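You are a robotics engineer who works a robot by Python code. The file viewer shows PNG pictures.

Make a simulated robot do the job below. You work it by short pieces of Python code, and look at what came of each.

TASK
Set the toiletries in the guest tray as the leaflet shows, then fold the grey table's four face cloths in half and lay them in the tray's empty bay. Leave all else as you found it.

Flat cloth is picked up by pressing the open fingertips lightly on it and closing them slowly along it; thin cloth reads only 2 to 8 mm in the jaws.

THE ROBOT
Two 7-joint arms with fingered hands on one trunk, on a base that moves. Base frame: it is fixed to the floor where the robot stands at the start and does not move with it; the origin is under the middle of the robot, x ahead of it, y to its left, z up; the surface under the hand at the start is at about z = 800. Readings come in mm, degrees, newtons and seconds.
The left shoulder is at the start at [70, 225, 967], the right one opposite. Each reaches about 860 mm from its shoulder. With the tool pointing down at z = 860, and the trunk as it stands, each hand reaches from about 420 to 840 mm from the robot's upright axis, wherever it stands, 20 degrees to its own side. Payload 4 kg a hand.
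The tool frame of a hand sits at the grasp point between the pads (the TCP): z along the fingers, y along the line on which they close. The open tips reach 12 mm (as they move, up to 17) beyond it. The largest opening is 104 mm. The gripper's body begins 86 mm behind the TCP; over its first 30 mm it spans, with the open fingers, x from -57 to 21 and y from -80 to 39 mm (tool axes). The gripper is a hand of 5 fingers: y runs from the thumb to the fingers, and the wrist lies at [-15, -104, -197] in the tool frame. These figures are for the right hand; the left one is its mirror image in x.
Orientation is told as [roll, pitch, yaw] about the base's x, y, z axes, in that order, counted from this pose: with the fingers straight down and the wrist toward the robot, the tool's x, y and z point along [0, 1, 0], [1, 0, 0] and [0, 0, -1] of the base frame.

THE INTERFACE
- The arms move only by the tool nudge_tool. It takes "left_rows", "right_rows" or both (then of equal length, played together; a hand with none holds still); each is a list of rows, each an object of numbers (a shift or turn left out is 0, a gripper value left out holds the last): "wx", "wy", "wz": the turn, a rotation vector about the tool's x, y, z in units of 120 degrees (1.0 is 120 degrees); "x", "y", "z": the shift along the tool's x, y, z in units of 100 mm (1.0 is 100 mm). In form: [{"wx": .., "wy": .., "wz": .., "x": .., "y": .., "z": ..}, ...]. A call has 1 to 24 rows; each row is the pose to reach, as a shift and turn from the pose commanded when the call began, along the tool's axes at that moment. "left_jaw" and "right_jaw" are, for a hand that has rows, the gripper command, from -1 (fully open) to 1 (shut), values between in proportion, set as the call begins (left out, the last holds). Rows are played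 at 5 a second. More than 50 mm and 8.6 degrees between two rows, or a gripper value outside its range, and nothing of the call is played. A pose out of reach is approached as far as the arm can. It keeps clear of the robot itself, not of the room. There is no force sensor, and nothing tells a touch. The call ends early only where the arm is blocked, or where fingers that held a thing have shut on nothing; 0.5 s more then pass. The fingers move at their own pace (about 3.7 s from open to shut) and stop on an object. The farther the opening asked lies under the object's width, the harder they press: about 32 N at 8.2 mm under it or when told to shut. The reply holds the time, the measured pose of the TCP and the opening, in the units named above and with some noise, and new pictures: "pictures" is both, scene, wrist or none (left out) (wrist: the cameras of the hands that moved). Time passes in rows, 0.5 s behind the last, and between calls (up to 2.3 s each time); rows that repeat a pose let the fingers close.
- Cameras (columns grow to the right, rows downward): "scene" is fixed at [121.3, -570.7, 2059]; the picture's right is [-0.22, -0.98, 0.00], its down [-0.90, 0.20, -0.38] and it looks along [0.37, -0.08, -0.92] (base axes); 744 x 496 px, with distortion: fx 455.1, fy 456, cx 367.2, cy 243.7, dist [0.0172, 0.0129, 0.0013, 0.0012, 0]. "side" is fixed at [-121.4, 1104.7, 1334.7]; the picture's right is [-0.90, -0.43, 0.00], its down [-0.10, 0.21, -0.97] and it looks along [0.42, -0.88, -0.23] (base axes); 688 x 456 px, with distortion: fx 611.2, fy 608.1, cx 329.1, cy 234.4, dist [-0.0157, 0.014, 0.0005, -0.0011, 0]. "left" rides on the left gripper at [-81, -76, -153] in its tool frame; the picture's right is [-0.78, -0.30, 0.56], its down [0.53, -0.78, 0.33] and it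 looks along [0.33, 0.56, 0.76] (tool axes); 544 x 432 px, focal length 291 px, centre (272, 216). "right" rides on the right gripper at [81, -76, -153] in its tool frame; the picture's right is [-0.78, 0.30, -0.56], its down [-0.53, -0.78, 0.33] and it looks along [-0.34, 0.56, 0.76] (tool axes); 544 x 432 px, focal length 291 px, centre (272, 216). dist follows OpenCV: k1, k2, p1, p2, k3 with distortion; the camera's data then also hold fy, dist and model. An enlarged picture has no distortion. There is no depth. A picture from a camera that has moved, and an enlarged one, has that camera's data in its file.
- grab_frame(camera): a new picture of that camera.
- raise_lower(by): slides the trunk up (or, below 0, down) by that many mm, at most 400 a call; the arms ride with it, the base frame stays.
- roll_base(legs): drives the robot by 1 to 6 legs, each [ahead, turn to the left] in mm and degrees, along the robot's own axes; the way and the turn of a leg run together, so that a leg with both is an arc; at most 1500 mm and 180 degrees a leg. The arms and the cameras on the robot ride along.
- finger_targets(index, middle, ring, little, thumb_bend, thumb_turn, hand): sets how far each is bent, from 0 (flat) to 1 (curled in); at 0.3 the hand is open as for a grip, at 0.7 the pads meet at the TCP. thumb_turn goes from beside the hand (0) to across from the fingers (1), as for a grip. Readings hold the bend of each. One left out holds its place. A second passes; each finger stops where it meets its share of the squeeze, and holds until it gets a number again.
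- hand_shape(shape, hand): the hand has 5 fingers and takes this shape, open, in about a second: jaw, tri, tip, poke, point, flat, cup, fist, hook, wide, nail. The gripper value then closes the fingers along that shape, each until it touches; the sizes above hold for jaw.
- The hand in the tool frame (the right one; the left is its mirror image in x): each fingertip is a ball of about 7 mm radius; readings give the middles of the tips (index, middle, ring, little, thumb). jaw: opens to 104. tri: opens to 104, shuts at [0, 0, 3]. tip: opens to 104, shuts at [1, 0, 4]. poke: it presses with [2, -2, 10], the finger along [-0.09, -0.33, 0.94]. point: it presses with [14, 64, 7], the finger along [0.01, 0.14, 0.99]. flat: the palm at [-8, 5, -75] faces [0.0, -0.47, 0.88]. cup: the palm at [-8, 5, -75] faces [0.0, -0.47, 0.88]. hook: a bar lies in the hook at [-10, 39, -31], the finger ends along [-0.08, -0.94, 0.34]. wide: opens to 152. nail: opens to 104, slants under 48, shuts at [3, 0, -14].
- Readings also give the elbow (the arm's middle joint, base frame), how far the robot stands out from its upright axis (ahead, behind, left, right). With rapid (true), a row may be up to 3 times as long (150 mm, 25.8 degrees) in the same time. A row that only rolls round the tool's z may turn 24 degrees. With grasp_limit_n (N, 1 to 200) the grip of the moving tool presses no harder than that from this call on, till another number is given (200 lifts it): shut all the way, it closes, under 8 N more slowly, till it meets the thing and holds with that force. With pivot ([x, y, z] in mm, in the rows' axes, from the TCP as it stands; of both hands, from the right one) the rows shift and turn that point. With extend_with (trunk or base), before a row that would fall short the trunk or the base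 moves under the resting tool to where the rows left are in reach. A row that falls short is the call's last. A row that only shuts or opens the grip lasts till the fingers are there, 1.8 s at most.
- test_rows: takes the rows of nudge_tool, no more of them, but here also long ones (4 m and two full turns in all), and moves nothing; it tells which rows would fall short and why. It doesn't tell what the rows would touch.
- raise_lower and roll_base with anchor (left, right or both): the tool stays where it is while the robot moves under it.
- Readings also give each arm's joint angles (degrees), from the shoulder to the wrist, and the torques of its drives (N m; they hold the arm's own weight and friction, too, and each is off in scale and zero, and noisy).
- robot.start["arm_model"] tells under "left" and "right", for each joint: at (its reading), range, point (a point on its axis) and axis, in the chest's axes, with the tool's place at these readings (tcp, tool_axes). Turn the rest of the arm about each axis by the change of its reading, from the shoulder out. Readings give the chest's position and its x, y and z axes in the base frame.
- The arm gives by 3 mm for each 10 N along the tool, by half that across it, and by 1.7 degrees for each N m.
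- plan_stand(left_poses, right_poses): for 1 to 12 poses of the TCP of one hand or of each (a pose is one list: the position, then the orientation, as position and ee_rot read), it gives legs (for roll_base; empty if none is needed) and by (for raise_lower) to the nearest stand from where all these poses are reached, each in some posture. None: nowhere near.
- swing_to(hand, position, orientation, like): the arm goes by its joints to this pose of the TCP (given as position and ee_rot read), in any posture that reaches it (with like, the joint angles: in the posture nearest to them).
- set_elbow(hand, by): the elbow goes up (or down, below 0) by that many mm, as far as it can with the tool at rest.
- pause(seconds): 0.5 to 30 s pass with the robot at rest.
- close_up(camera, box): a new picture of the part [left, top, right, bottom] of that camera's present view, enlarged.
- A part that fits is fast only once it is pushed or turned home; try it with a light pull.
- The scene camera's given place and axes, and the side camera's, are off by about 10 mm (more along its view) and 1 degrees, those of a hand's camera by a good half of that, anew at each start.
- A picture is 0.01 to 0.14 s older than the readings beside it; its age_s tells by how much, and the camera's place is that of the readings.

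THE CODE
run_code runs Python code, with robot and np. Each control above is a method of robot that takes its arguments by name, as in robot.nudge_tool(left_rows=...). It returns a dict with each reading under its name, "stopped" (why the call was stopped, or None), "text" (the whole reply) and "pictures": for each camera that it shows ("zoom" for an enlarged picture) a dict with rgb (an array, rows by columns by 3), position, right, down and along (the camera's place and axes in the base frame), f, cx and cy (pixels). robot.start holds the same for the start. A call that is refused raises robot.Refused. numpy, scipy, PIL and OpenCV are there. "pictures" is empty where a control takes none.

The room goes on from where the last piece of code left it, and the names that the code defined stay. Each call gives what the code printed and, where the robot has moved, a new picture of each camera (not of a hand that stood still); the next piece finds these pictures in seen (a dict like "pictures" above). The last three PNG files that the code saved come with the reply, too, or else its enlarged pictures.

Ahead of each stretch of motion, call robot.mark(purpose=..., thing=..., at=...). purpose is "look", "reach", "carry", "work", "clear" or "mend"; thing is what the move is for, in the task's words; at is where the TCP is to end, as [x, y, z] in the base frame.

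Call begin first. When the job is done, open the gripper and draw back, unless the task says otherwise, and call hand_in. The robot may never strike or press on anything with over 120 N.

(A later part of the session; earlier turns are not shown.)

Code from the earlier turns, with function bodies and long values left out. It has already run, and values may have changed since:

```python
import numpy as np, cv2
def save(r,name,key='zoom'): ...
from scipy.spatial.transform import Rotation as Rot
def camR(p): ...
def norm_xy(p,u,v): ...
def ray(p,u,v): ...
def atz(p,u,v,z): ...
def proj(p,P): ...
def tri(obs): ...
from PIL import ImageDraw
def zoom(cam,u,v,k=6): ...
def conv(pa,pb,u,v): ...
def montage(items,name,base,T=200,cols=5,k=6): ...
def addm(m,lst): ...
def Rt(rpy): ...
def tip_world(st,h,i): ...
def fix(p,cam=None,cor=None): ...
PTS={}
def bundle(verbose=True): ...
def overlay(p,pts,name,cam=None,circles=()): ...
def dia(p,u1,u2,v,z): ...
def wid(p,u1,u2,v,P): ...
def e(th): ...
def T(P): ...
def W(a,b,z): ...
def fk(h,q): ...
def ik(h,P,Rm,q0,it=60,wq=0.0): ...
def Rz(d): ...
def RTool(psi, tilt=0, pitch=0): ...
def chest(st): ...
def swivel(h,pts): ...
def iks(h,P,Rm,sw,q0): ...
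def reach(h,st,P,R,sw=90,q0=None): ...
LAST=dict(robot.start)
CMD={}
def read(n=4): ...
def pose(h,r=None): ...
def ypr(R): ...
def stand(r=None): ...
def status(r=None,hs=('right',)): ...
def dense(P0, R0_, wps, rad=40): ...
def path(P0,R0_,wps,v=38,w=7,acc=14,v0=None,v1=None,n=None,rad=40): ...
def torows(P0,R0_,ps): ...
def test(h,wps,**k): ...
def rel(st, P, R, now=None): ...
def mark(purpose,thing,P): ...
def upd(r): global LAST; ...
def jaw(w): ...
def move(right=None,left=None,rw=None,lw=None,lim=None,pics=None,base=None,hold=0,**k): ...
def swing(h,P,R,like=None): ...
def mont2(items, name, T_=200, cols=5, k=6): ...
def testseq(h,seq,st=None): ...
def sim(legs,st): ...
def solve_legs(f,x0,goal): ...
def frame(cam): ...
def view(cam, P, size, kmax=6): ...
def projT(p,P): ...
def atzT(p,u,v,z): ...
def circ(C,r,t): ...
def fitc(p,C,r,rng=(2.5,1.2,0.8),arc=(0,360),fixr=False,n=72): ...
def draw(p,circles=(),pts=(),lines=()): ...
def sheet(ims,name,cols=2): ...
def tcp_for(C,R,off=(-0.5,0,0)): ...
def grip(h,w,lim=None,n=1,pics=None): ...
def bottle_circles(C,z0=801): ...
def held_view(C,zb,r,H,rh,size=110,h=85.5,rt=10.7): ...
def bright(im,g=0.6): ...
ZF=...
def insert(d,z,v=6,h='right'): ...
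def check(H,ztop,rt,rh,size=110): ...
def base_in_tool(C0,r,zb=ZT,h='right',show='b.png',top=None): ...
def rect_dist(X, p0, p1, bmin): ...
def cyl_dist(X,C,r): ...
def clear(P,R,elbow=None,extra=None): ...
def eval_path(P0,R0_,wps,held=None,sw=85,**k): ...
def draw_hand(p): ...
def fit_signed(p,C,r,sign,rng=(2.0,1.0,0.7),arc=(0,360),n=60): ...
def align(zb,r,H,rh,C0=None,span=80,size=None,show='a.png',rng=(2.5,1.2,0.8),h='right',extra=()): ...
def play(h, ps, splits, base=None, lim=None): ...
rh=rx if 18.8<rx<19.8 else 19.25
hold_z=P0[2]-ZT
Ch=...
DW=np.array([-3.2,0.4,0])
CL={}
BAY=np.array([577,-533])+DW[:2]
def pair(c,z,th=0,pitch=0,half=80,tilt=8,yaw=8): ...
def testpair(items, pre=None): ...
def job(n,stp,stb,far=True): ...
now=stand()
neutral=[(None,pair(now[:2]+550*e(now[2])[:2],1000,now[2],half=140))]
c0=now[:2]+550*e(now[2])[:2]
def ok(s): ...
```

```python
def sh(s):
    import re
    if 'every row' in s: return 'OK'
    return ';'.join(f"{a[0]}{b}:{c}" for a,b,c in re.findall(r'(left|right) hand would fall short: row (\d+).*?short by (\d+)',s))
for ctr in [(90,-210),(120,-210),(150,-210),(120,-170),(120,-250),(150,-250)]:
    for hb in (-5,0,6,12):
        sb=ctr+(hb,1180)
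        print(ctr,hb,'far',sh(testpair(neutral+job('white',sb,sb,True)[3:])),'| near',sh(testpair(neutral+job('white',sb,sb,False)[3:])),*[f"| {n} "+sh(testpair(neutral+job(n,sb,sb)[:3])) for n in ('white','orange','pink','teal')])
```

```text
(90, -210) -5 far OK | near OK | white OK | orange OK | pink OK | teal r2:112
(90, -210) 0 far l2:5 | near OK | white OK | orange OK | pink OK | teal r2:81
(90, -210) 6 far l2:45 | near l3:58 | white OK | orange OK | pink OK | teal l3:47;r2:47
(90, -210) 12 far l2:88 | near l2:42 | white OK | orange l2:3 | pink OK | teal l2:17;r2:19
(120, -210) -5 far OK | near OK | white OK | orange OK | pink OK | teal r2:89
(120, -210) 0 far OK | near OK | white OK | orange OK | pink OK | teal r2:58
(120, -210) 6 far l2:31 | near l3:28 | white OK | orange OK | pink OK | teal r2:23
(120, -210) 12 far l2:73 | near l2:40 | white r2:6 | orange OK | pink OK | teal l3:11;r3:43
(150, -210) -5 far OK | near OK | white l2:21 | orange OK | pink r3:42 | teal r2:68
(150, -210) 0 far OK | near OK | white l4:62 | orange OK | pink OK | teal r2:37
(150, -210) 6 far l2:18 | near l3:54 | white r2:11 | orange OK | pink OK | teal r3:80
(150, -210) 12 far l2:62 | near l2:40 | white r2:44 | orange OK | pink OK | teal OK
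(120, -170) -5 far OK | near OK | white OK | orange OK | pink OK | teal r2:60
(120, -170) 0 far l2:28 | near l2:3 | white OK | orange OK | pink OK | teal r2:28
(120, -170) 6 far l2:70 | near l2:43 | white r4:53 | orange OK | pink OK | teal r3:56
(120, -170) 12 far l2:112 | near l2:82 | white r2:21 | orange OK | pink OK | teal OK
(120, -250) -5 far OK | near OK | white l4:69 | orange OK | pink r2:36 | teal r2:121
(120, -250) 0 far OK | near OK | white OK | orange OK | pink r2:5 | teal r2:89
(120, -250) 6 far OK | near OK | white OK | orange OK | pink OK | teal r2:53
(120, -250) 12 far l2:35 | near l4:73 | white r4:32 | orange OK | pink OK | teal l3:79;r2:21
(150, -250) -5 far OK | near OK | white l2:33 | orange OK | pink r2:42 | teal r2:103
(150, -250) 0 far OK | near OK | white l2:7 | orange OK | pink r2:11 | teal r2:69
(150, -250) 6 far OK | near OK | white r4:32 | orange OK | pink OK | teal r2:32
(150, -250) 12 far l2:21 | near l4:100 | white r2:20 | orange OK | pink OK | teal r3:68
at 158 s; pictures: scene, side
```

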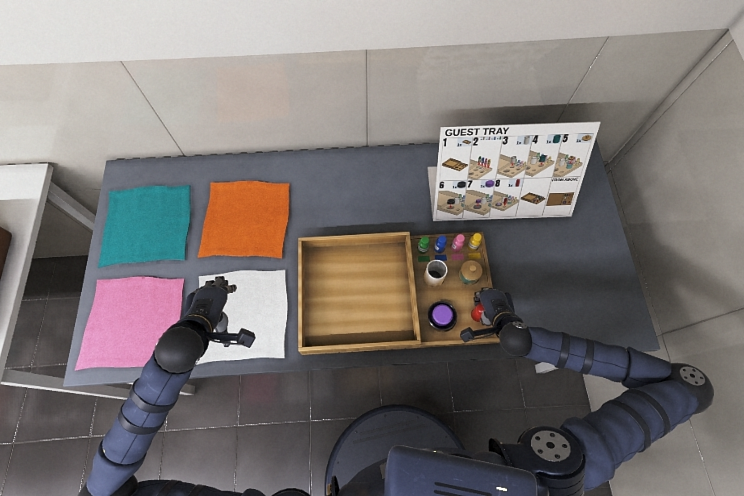

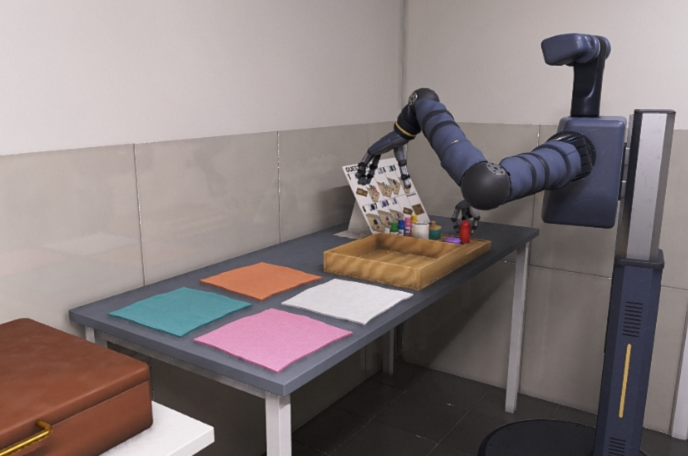

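```python
for sb in [(100,-228,0,1180),(90,-228,1,1180),(110,-235,-1,1180),(100,-218,-1,1180),(105,-238,2,1180)]:
    print(sb,'far',sh(testpair(neutral+job('white',sb,sb,True)[3:])),'| near',sh(testpair(neutral+job('white',sb,sb,False)[3:])),*[f"| {n} "+sh(testpair(neutral+job(n,sb,sb)[:3])) for n in ('white','orange','pink')])
STC=(100,-228,0,1180)
pp=pair(CL['white'][0],945,CL['white'][1],half=105)
for h in pp: print(h,rel(STC,*pp[h])[0], pp[h][0]+pp[h][1]@np.array([86*(1 if h=='right' else -1),-84,-164]))
P,R=pose('right'); mark('clear','red stick',(P[0],P[1],940))
grip('right',50)
P,R=pose('right'); PLn,RLn=pose('left')
mark('reach','white face cloth',pair(CL['white'][0],816)['right'][0])
tr=rel(STC,*pp['right']); tl=rel(STC,*pp['left'])
move(right=[((P[0],P[1],948),R,25),tr],left=[(tl[0]+[0,60,70],tl[1],60),tl],lw=48,rw=48,v=34); status(hs=('left','right'))
upd(robot.hand_shape(shape='tri',hand='left')); print(LAST['left_fingertips'],LAST['left_width'])
legs=solve_legs(lambda x:[[50,x[0]],[x[1],0],[50,x[2]]],[80,350,-90],STC)
```

```text
(100, -228, 0, 1180) far OK | near OK | white OK | orange OK | pink OK
(90, -228, 1, 1180) far OK | near OK | white OK | orange OK | pink OK
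(110, -235, -1, 1180) far OK | near OK | white OK | orange OK | pink r3:11
(100, -218, -1, 1180) far OK | near OK | white OK | orange OK | pink OK
(105, -238, 2, 1180) far OK | near OK | white OK | orange OK | pink OK
right [ 476.74 -652.07  943.8 ] [ 440.71 -258.23 1119.37]
left [ 440.37 -445.25  943.8 ] [ 438.62 -148.33 1119.37]
grip 50.6 [[8.9, 32.6, 3.4], [-9.1, 31.8, 3.9], [-25.7, -7.3, -55.6], [-36.6, -8.0, -63.4], [-0.3, -32.3, 3.0]] None
t 162.5 stopped: None stand [  36.84 -641.56    8.89 1179.1 ]
  left [ 440.92 -445.45  943.4 ] rpy [-7.9   0.    2.05] w 46.6 q [ 52.  52. -58. 138.  42. -87.  70.] elbow [ 209. -136. 1052.]
  right [ 478.13 -651.94  943.4 ] rpy [ 8.   -0.2  17.65] w 48.1 q [ 62.  43. -70. 135.  41. -88.  76.] elbow [  398. -1027.  1066.]
[[-9.3, 58.7, 3.0], [8.7, 59.3, 4.4], [24.5, -8.2, -51.4], [36.0, -8.1, -57.6], [0.4, -58.9, 2.4]] 96.5
[[50.0, 80.9], [346.8, 0.0], [50.0, -89.8]] [[  36.82 -641.46    8.89]
 [  66.76 -606.6    89.79]
 [  68.04 -259.8    89.79]
 [  99.96 -228.01   -0.01]]
at 163 s; pictures: scene, right, left, side
```

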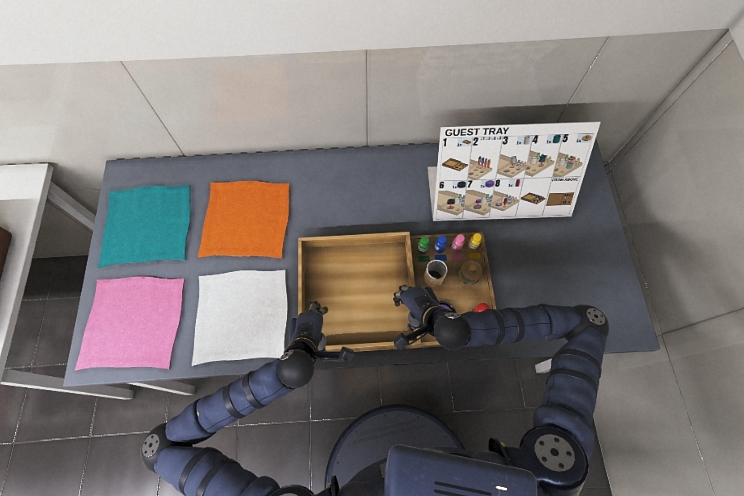

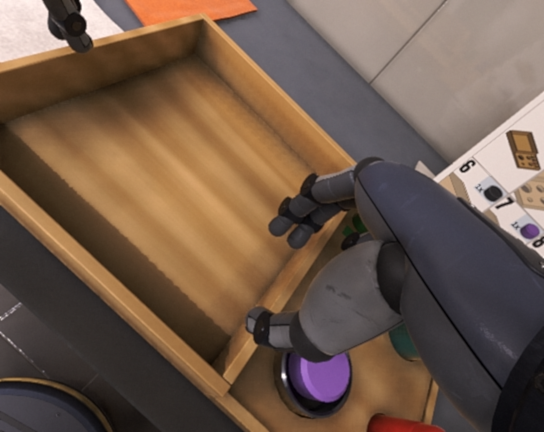

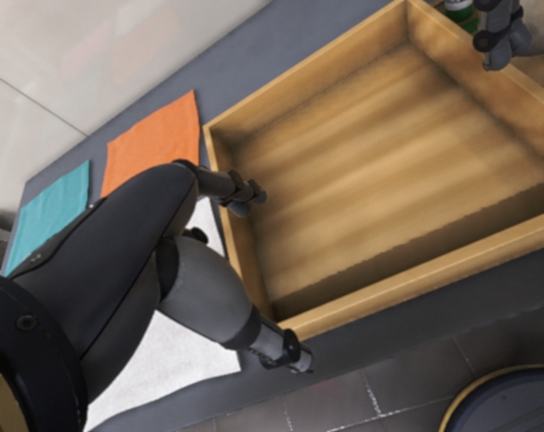

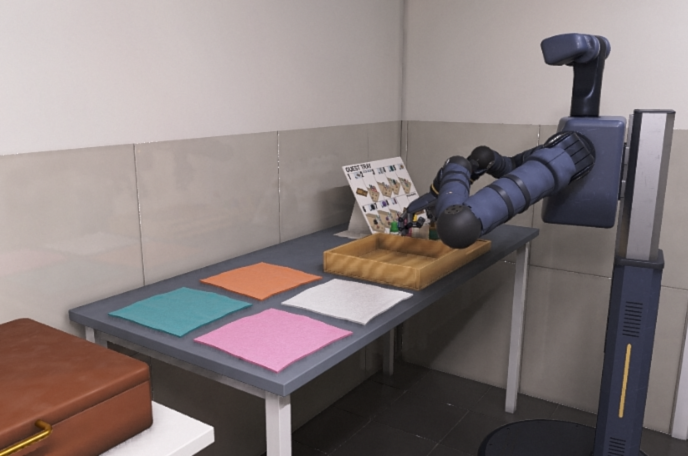

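```python
upd(robot.roll_base(legs=legs)); status(hs=('left','right'))
sheet([draw(view('scene',(590,-800,850),380))],'a.png')
sheet([draw(view('side',(590,-800,860),170))],'b.png')
```

```text
t 175.2 stopped: None stand [  97.14 -227.34   -1.92 1179.1 ]
  left [ 531.   -110.82  943.8 ] rpy [-7.9  -0.1  -8.75] w 96.5 q [ 52.  51. -58. 138.  42. -87.  70.] elbow [ 361.  236. 1052.]
  right [ 528.47 -320.38  943.6 ] rpy [ 7.9  -0.2   6.85] w 48.1 q [ 62.  43. -70. 135.  41. -88.  76.] elbow [ 380. -674. 1066.]
at 176 s; pictures: scene, right, left, side, a.png, b.png
```

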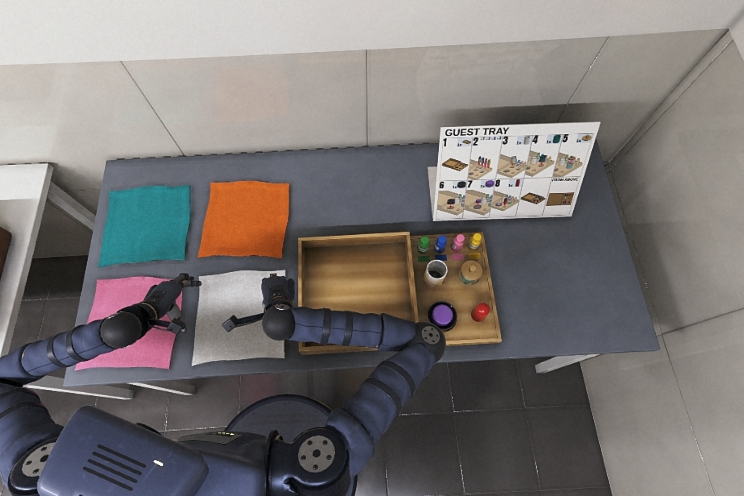

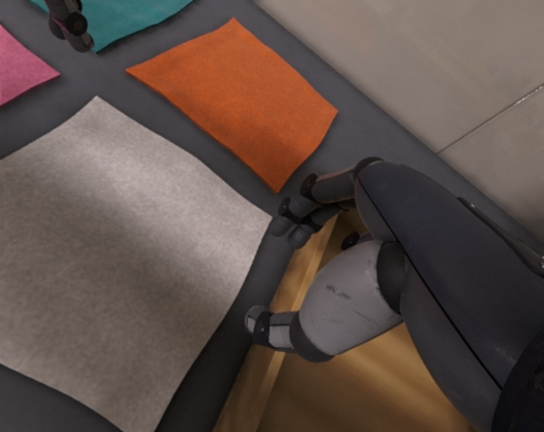

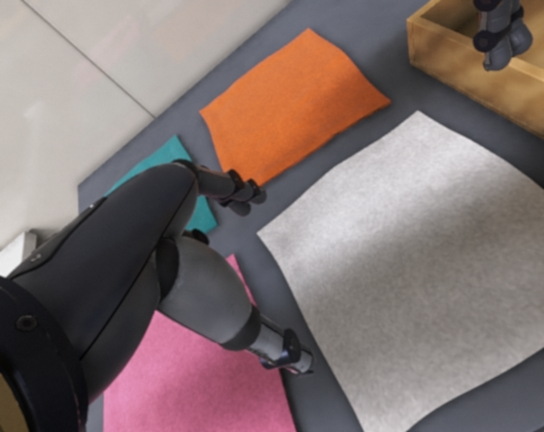

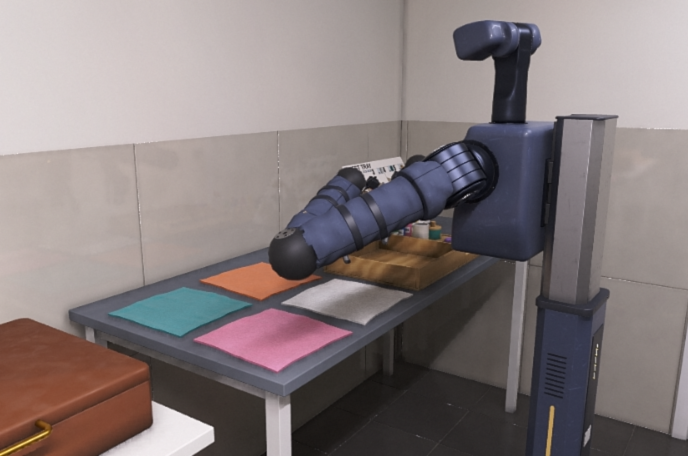

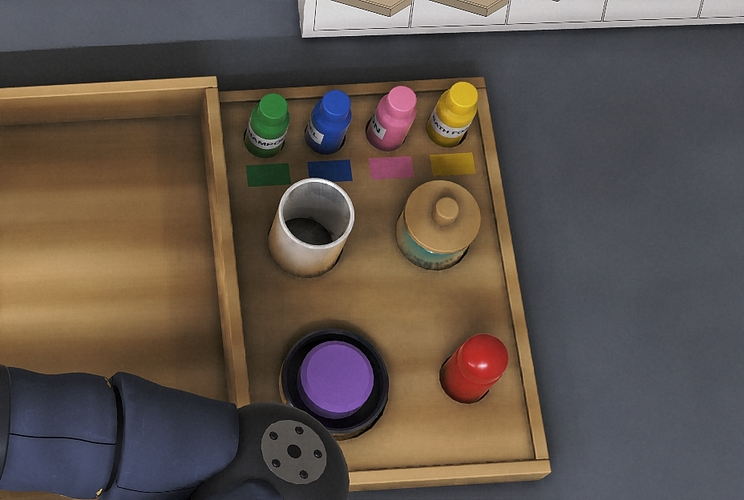

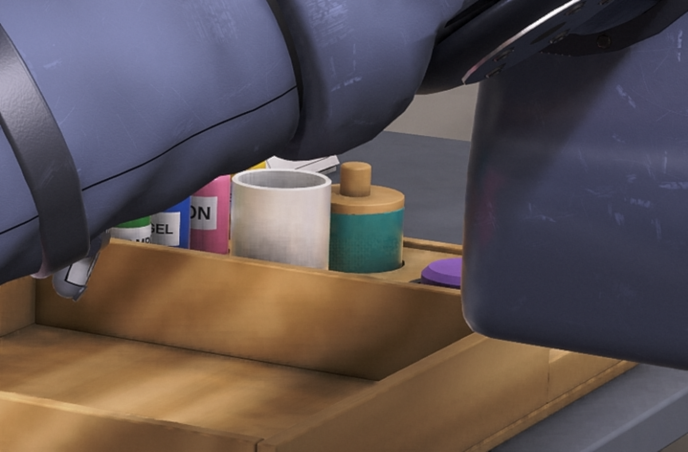

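```python
def both(items,**k):
    # items: list of (pair[, corner radius])
    wp={h:[it[0][h]+((it[1],) if len(it)>1 else ()) for it in items] for h in ('left','right')}
    return move(right=wp['right'],left=wp['left'],**k)
def st2():
    status(hs=('left','right'))
    for h in ('left','right'): print('   ',h,'dz to command',round(pose(h)[0][2]-CMD[h][0][2],1),'tips',[LAST[h+'_fingertips'][i] for i in (0,1,4)])
c,th=CL['white']
mark('reach','white face cloth',pair(c,817,th)['right'][0])
both([(pair(c,870,th),30),(pair(c,817,th),)],lw=48,rw=48,v=14,acc=3,v1=1.5); st2()
sheet([draw(view('side',(c[0],c[1],850),200)),draw(view('scene',(c[0],c[1],830),380))],'a.png')
```

```text
t 179.4 stopped: None stand [  97.08 -227.55   -1.88 1178.5 ]
  left [ 529.57 -121.1   816.9 ] rpy [-7.8   0.1  -6.95] w 47.2 q [ 38.  49. -68. 129.  20. -74.  73.] elbow [ 329.  226. 1000.]
  right [ 533.18 -281.68  816.6 ] rpy [7.9  0.1  8.95] w 48.1 q [ 50.  36. -81. 122.  22. -76.  77.] elbow [ 367. -642. 1002.]
    left dz to command -0.1 tips [[-9.1, 31.1, 3.7], [9.8, 31.3, 4.5], [0.2, -31.5, 2.6]]
    right dz to command -0.4 tips [[8.6, 30.6, 3.9], [-8.3, 31.2, 5.2], [0.4, -32.0, 2.6]]
at 179 s; pictures: scene, right, left, side, a.png
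```

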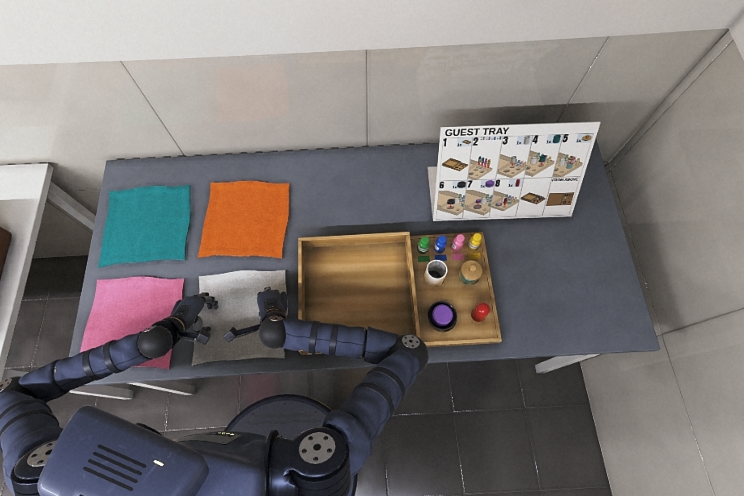

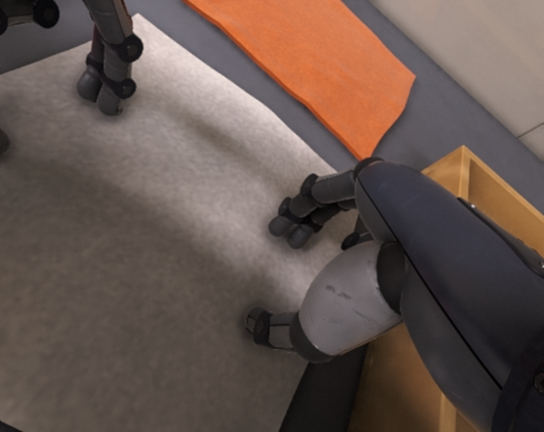

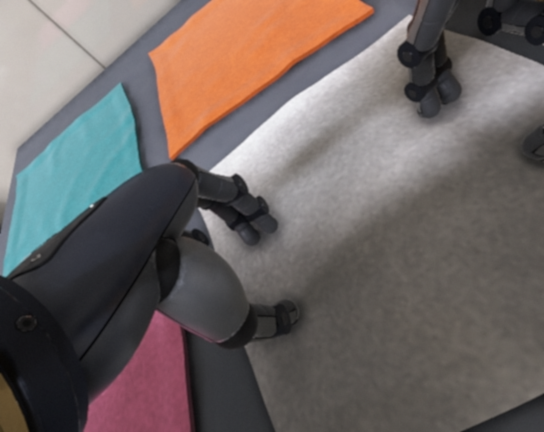

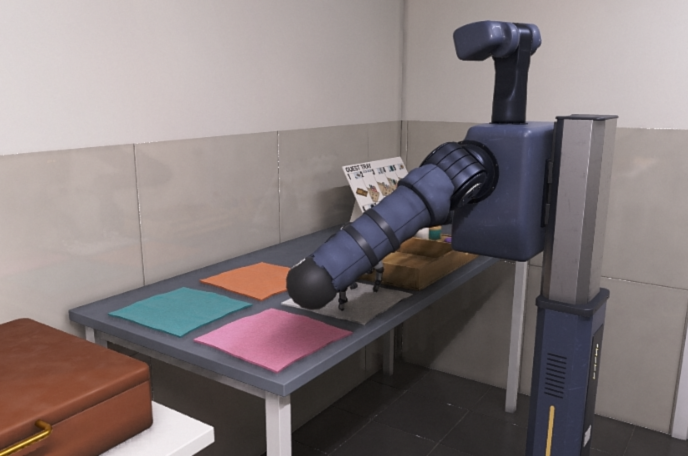

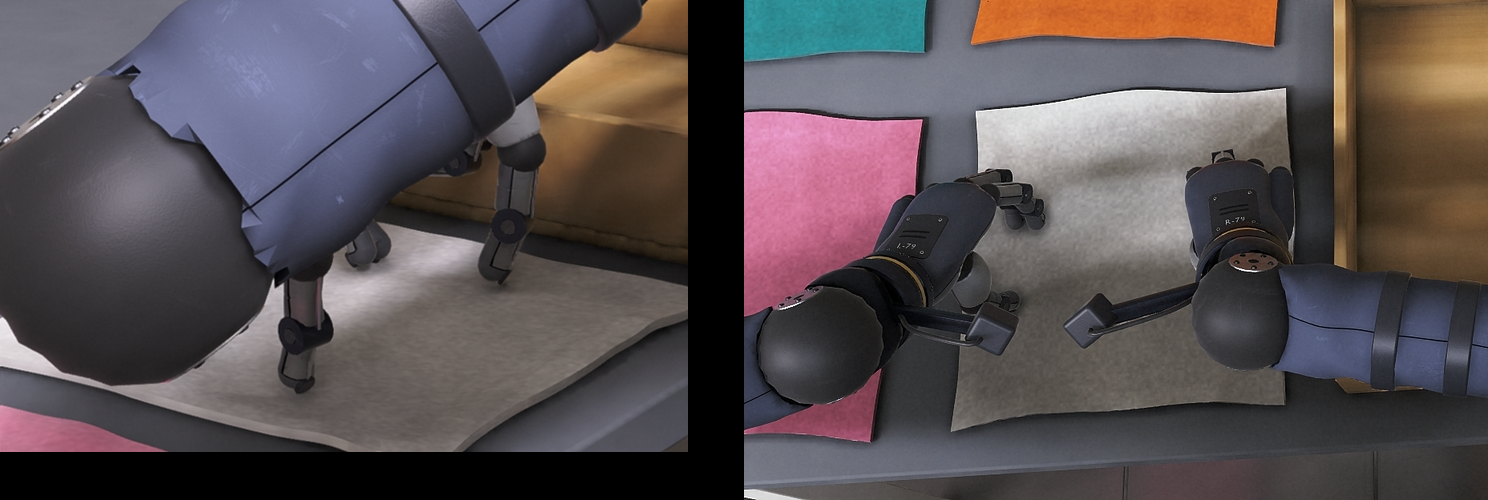

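```python
both([(pair(c,813,th,pitch=2),)],base=dict(CMD),v=2,acc=2,v0=1.5,v1=1.5); st2()
print(LAST['left_joint torques'],LAST['right_joint torques'])
sheet([draw(view('side',(c[0]-20,c[1],820),120)),bright(draw(view('right',pair(c,805,th)['left'][0],110)))],'a.png')
```

```text
t 180.4 stopped: None stand [  96.57 -227.53   -1.87 1178.6 ]
  left [ 529.21 -121.36  814.9 ] rpy [-7.8  -1.7  -6.95] w 48.1 q [ 36.  49. -68. 129.  17. -73.  74.] elbow [325. 227. 998.]
  right [ 533.02 -281.3   814.7 ] rpy [ 7.9  -1.8   8.95] w 48.2 q [ 49.  37. -81. 123.  18. -75.  78.] elbow [ 364. -643.  999.]
    left dz to command 1.9 tips [[-9.1, 31.1, 3.7], [7.4, 31.1, 3.3], [0.2, -31.5, 2.6]]
    right dz to command 1.7 tips [[8.6, 30.6, 3.9], [-8.3, 31.2, 5.2], [0.4, -32.0, 2.6]]
[7.8, 3.84, 3.43, 4.14, -0.39, -0.1, 0.08] [7.63, -0.65, 6.99, 3.53, -0.31, 0.21, 0.05]
at 180 s; pictures: scene, side, a.png
```

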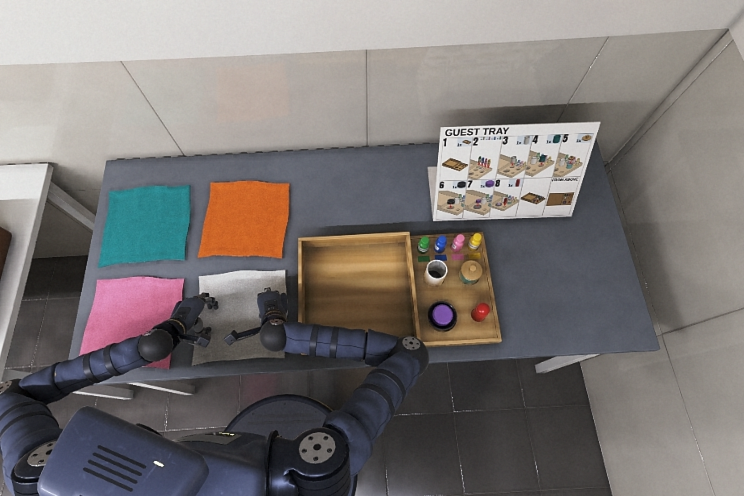

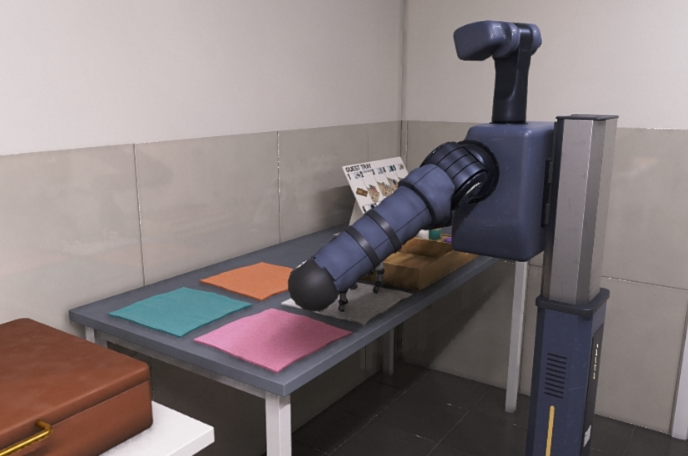

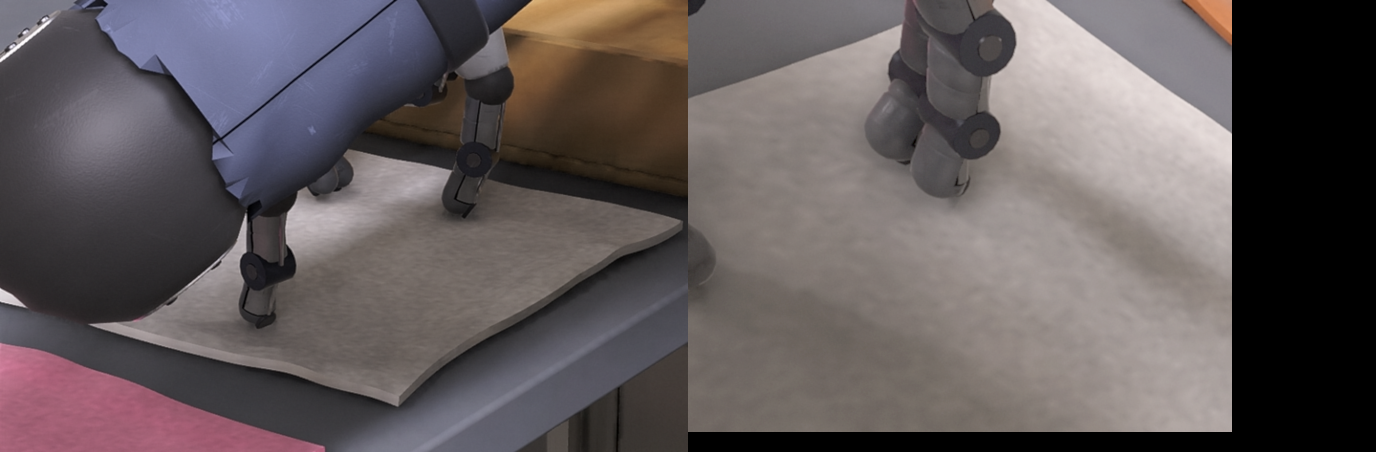

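```python
def grip2(w,lim=None,n=1):
    a=dict(left_rows=[dict(x=0.)]*n,right_rows=[dict(x=0.)]*n,left_jaw=jaw(w),right_jaw=jaw(w))
    if lim: a['grasp_limit_n']=lim
    r=upd(robot.nudge_tool(**a)); print('grip',r['left_width'],r['right_width'],r['stopped']); return r
mark('work','white face cloth',CMD['right'][0])
grip2(0,lim=7.5); st2()
sheet([draw(view('side',(c[0]-20,c[1],820),160)),draw(view('scene',(c[0],c[1],830),380))],'a.png')
sheet([bright(draw(frame('right'))),bright(draw(frame('left')))],'b.png')
```

```text
grip 4.1 2.5 None
t 183.3 stopped: None stand [  96.19 -227.7    -1.88 1178.5 ]
  left [ 528.78 -122.44  815.1 ] rpy [-7.8  -2.2  -7.05] w 4.1 q [ 36.  49. -69. 129.  16. -73.  74.] elbow [324. 227. 997.]
  right [ 532.36 -280.4   814.8 ] rpy [ 8.   -2.1   9.05] w 2.5 q [ 49.  37. -81. 123.  18. -75.  78.] elbow [ 364. -643.  999.]
    left dz to command 2.1 tips [[-7.8, -3.0, 2.5], [8.9, 1.5, 3.0], [-1.1, -16.2, 1.8]]
    right dz to command 1.8 tips [[11.1, 2.5, 3.4], [-8.9, 11.6, 2.5], [-0.2, -10.9, 3.6]]
at 183 s; pictures: scene, right, left, side, a.png, b.png
```

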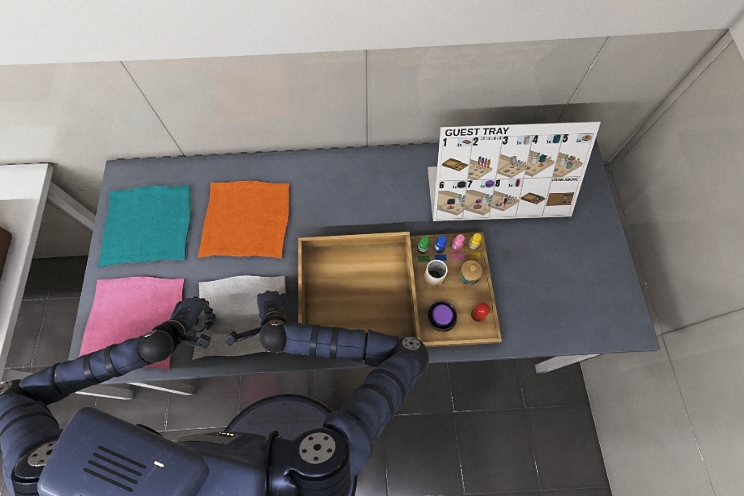

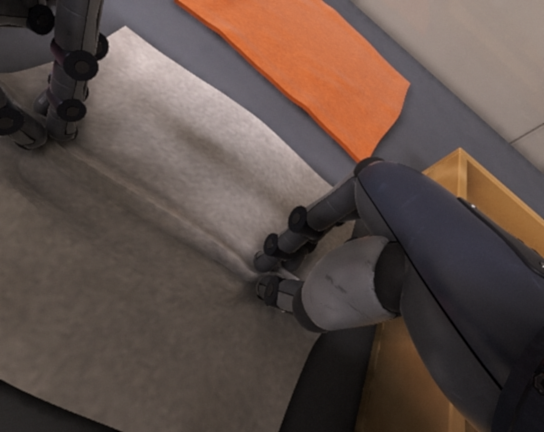

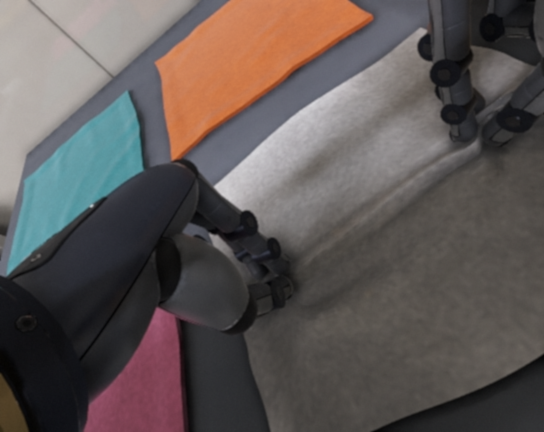

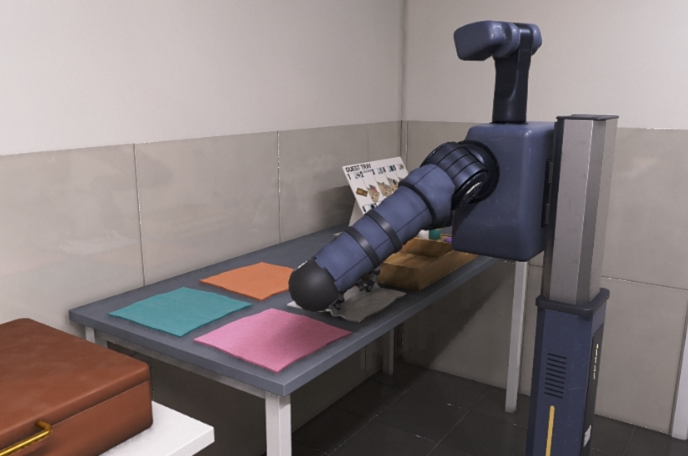

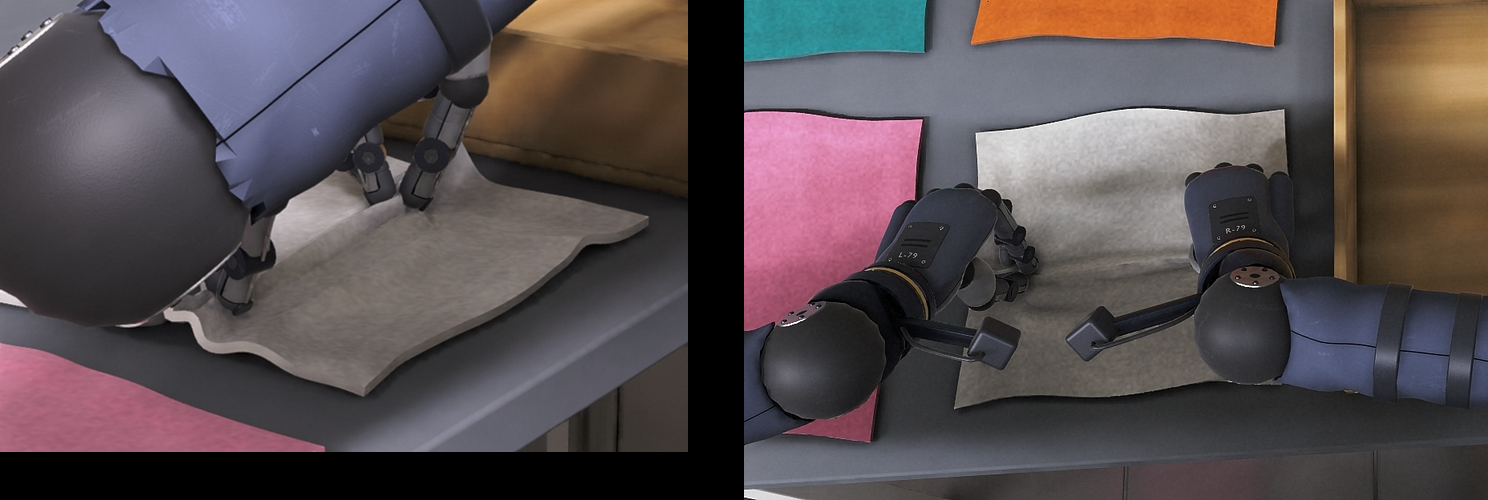

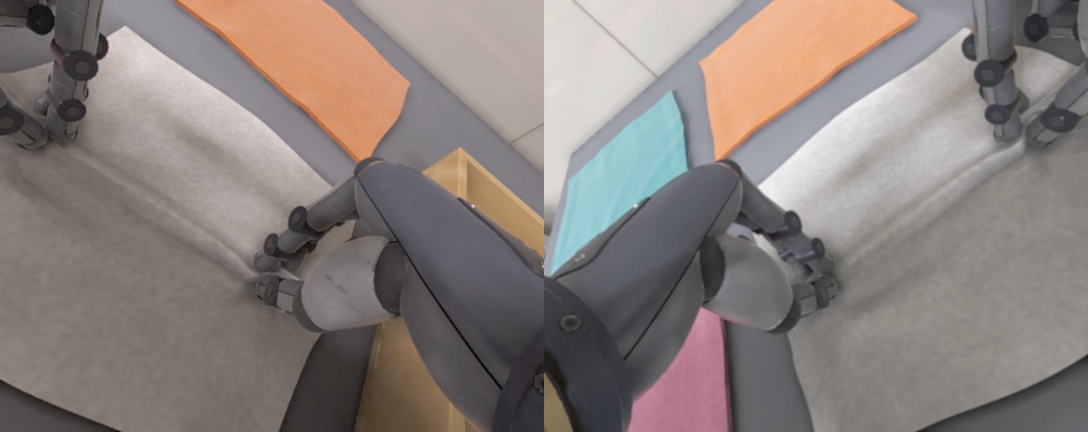

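```python
grip2(0,lim=20)
mark('carry','white face cloth',pair((622,BAY[1]),830)['right'][0])
both([(pair(c,870,th,pitch=2),)],base=dict(CMD),v=12,acc=3,v0=2,v1=4); st2()
sheet([draw(view('side',(c[0]-20,c[1],840),200)),draw(view('scene',(c[0],c[1],830),380))],'a.png')
```

```text
grip 0.0 0.0 None
t 186.1 stopped: None stand [  97.18 -227.53   -1.88 1179.6 ]
  left [ 529.65 -121.59  869.9 ] rpy [-7.7  -2.1  -7.05] w 3.8 q [ 41.  49. -64. 135.  24. -80.  72.] elbow [ 339.  229. 1013.]
  right [ 532.77 -281.04  869.8 ] rpy [ 7.8  -2.    8.95] w 0.0 q [ 54.  37. -78. 128.  25. -82.  77.] elbow [ 380. -643. 1021.]
    left dz to command -0.1 tips [[-9.5, 3.2, 3.6], [10.0, 0.8, 2.5], [0.2, -11.8, 1.6]]
    right dz to command -0.2 tips [[8.8, 1.3, 3.5], [-9.4, 8.3, 1.4], [-0.4, -8.5, 2.2]]
at 186 s; pictures: scene, right, left, side, a.png
```

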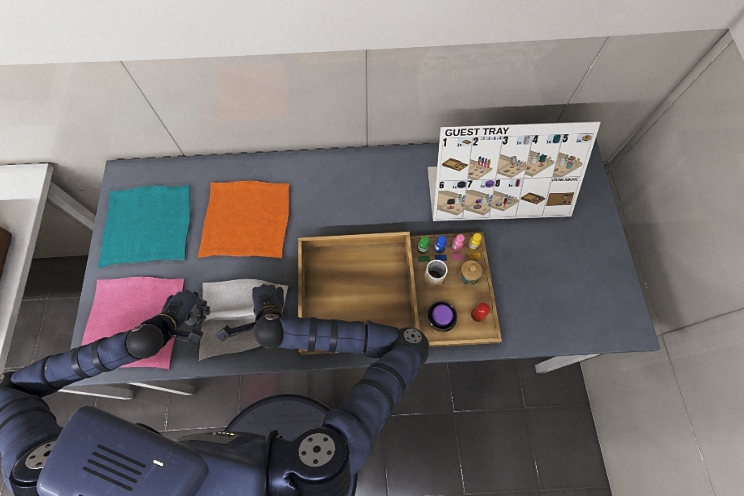

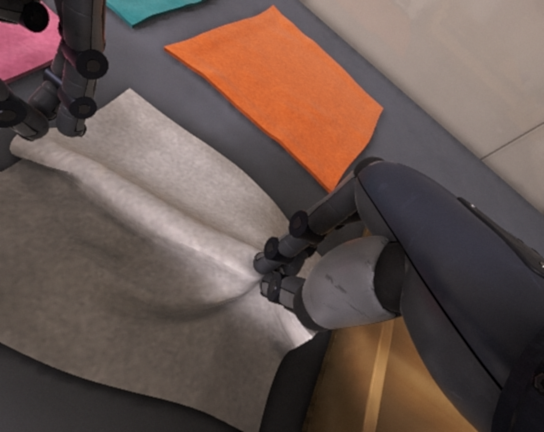

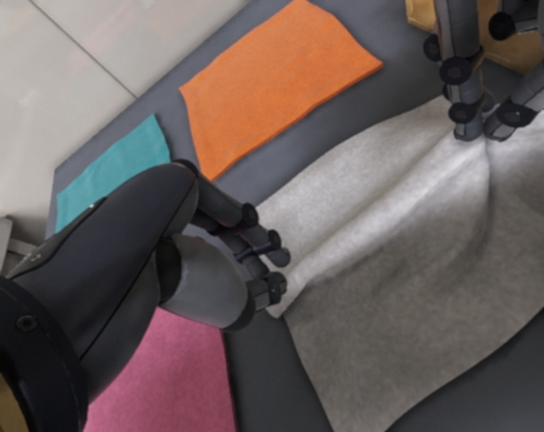

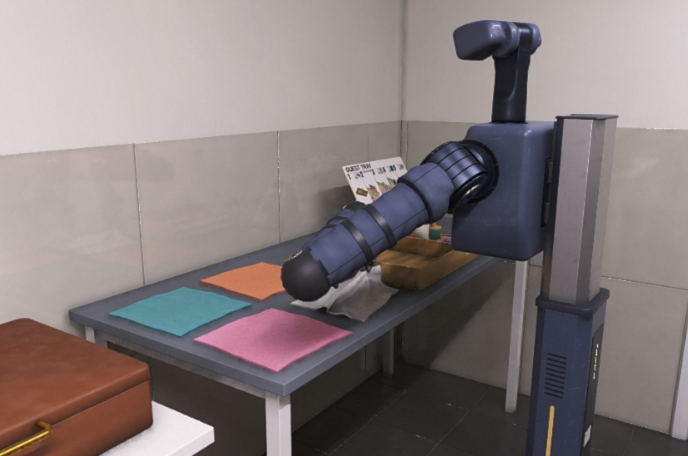

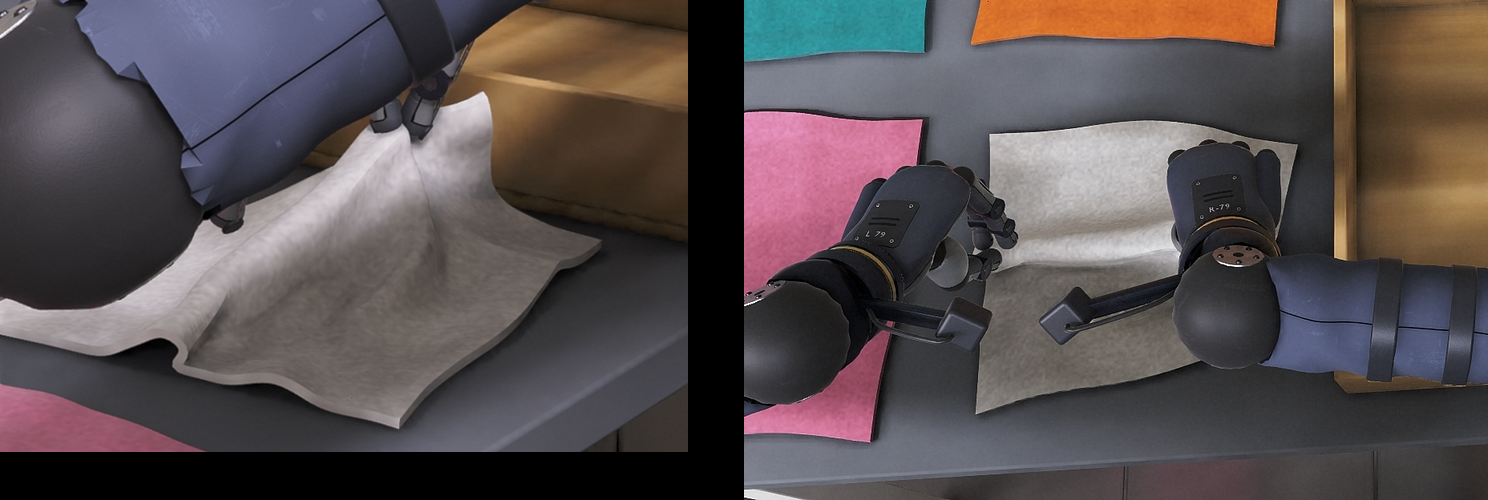

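```python
def grid(p,z,a_rng,b_rng,step=20):
    im=draw(p); D=ImageDraw.Draw(im)
    for a in np.arange(a_rng[0],a_rng[1]+1,step):
        for b in np.arange(b_rng[0],b_rng[1]+1,step):
            u,v=projT(p,(a,b,z))[0]; D.ellipse([u-1.5,v-1.5,u+.5,v+.5],fill=(255,255,0) if (a%100 and b%100) else (255,0,0))
    return im
pS=view('scene',(535,-160,820),260); pD=view('side',(535,-140,825),140); pR=view('right',(535,-150,820),200); pL=view('left',(535,-150,820),200)
sheet([grid(pS,805,(400,660),(-260,-60)),draw(pD)],'a.png'); sheet([bright(draw(pR)),bright(draw(pL))],'b.png')
```

```text
at 186 s; pictures: a.png, b.png
```

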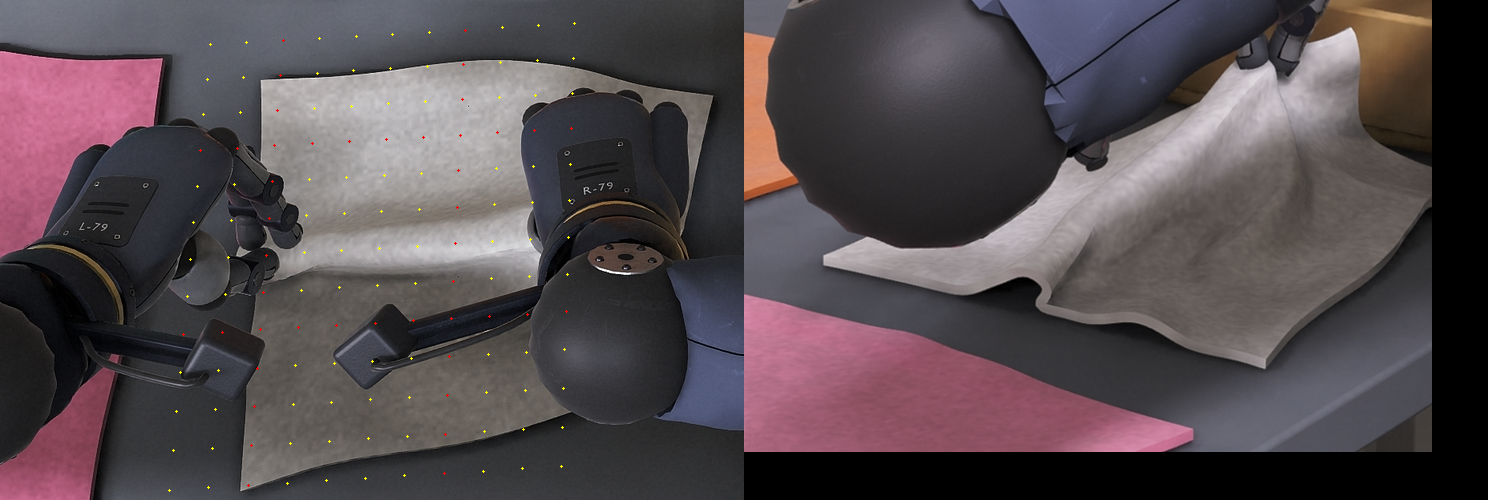

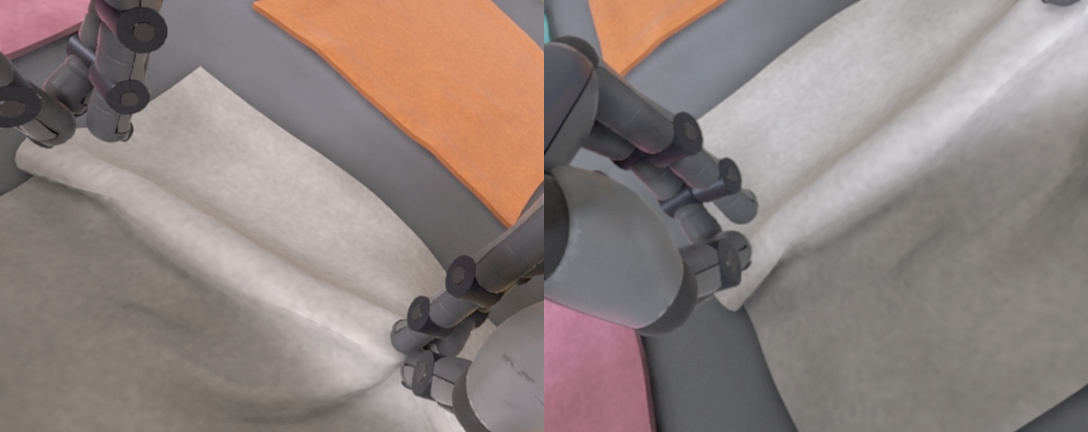

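```python
pl=pair((531.5,-214),815,0,pitch=2)['left']; print(pl[0])
mark('mend','white face cloth',pl[0])
move(left=[((pl[0][0],pl[0][1],850),pl[1],15),pl],lw=52,v=7,acc=2,v0=1,v1=1.5); st2()
im1=bright(draw(view('right',(535,-140,820),140)))
grip('left',0,lim=20); st2()
sheet([im1,bright(draw(view('right',(535,-140,820),140))),bright(draw(view('left',(535,-140,820),120)))],'a.png',3)
sheet([draw(view('side',(535,-140,825),140)),draw(view('scene',(535,-160,820),260))],'b.png')
```

```text
[ 531.5 -134.   815. ]
t 188.8 stopped: None stand [  96.98 -227.57   -1.88 1178.6 ]
  left [ 531.24 -133.59  815.5 ] rpy [-7.7  -1.8  -7.75] w 51.5 q [ 37.  47. -69. 128.  17. -74.  73.] elbow [332. 217. 992.]
  right [ 532.89 -281.12  869.7 ] rpy [ 7.9  -2.    8.95] w 0.0 q [ 54.  37. -78. 128.  26. -82.  77.] elbow [ 380. -643. 1020.]
    left dz to command 0.5 tips [[-7.9, 33.0, 3.6], [8.9, 33.2, 4.2], [0.0, -33.9, 3.0]]
    right dz to command -0.3 tips [[8.8, 1.3, 3.5], [-9.4, 8.3, 1.4], [-0.4, -8.5, 2.2]]
grip 0.0 [[-12.3, 0.8, 4.1], [12.6, 2.2, 3.2], [24.6, -6.9, -61.0], [35.1, -7.9, -67.0], [-1.1, -12.5, 3.5]] None
t 191.7 stopped: None stand [  97.08 -227.55   -1.88 1178.5 ]
  left [ 531.57 -133.74  815.8 ] rpy [-7.7  -1.8  -7.75] w 0.0 q [ 37.  47. -69. 128.  17. -74.  73.] elbow [333. 218. 992.]
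  right [ 532.97 -281.01  869.5 ] rpy [ 7.9  -1.9   8.95] w 0.0 q [ 54.  37. -78. 128.  26. -82.  77.] elbow [ 380. -643. 1020.]
    left dz to command 0.8 tips [[-12.3, 0.8, 4.1], [12.6, 2.2, 3.2], [-1.1, -12.5, 3.5]]
    right dz to command -0.5 tips [[8.8, 1.3, 3.5], [-9.4, 8.3, 1.4], [-0.4, -8.5, 2.2]]
at 192 s; pictures: scene, left, side, a.png, b.png
```

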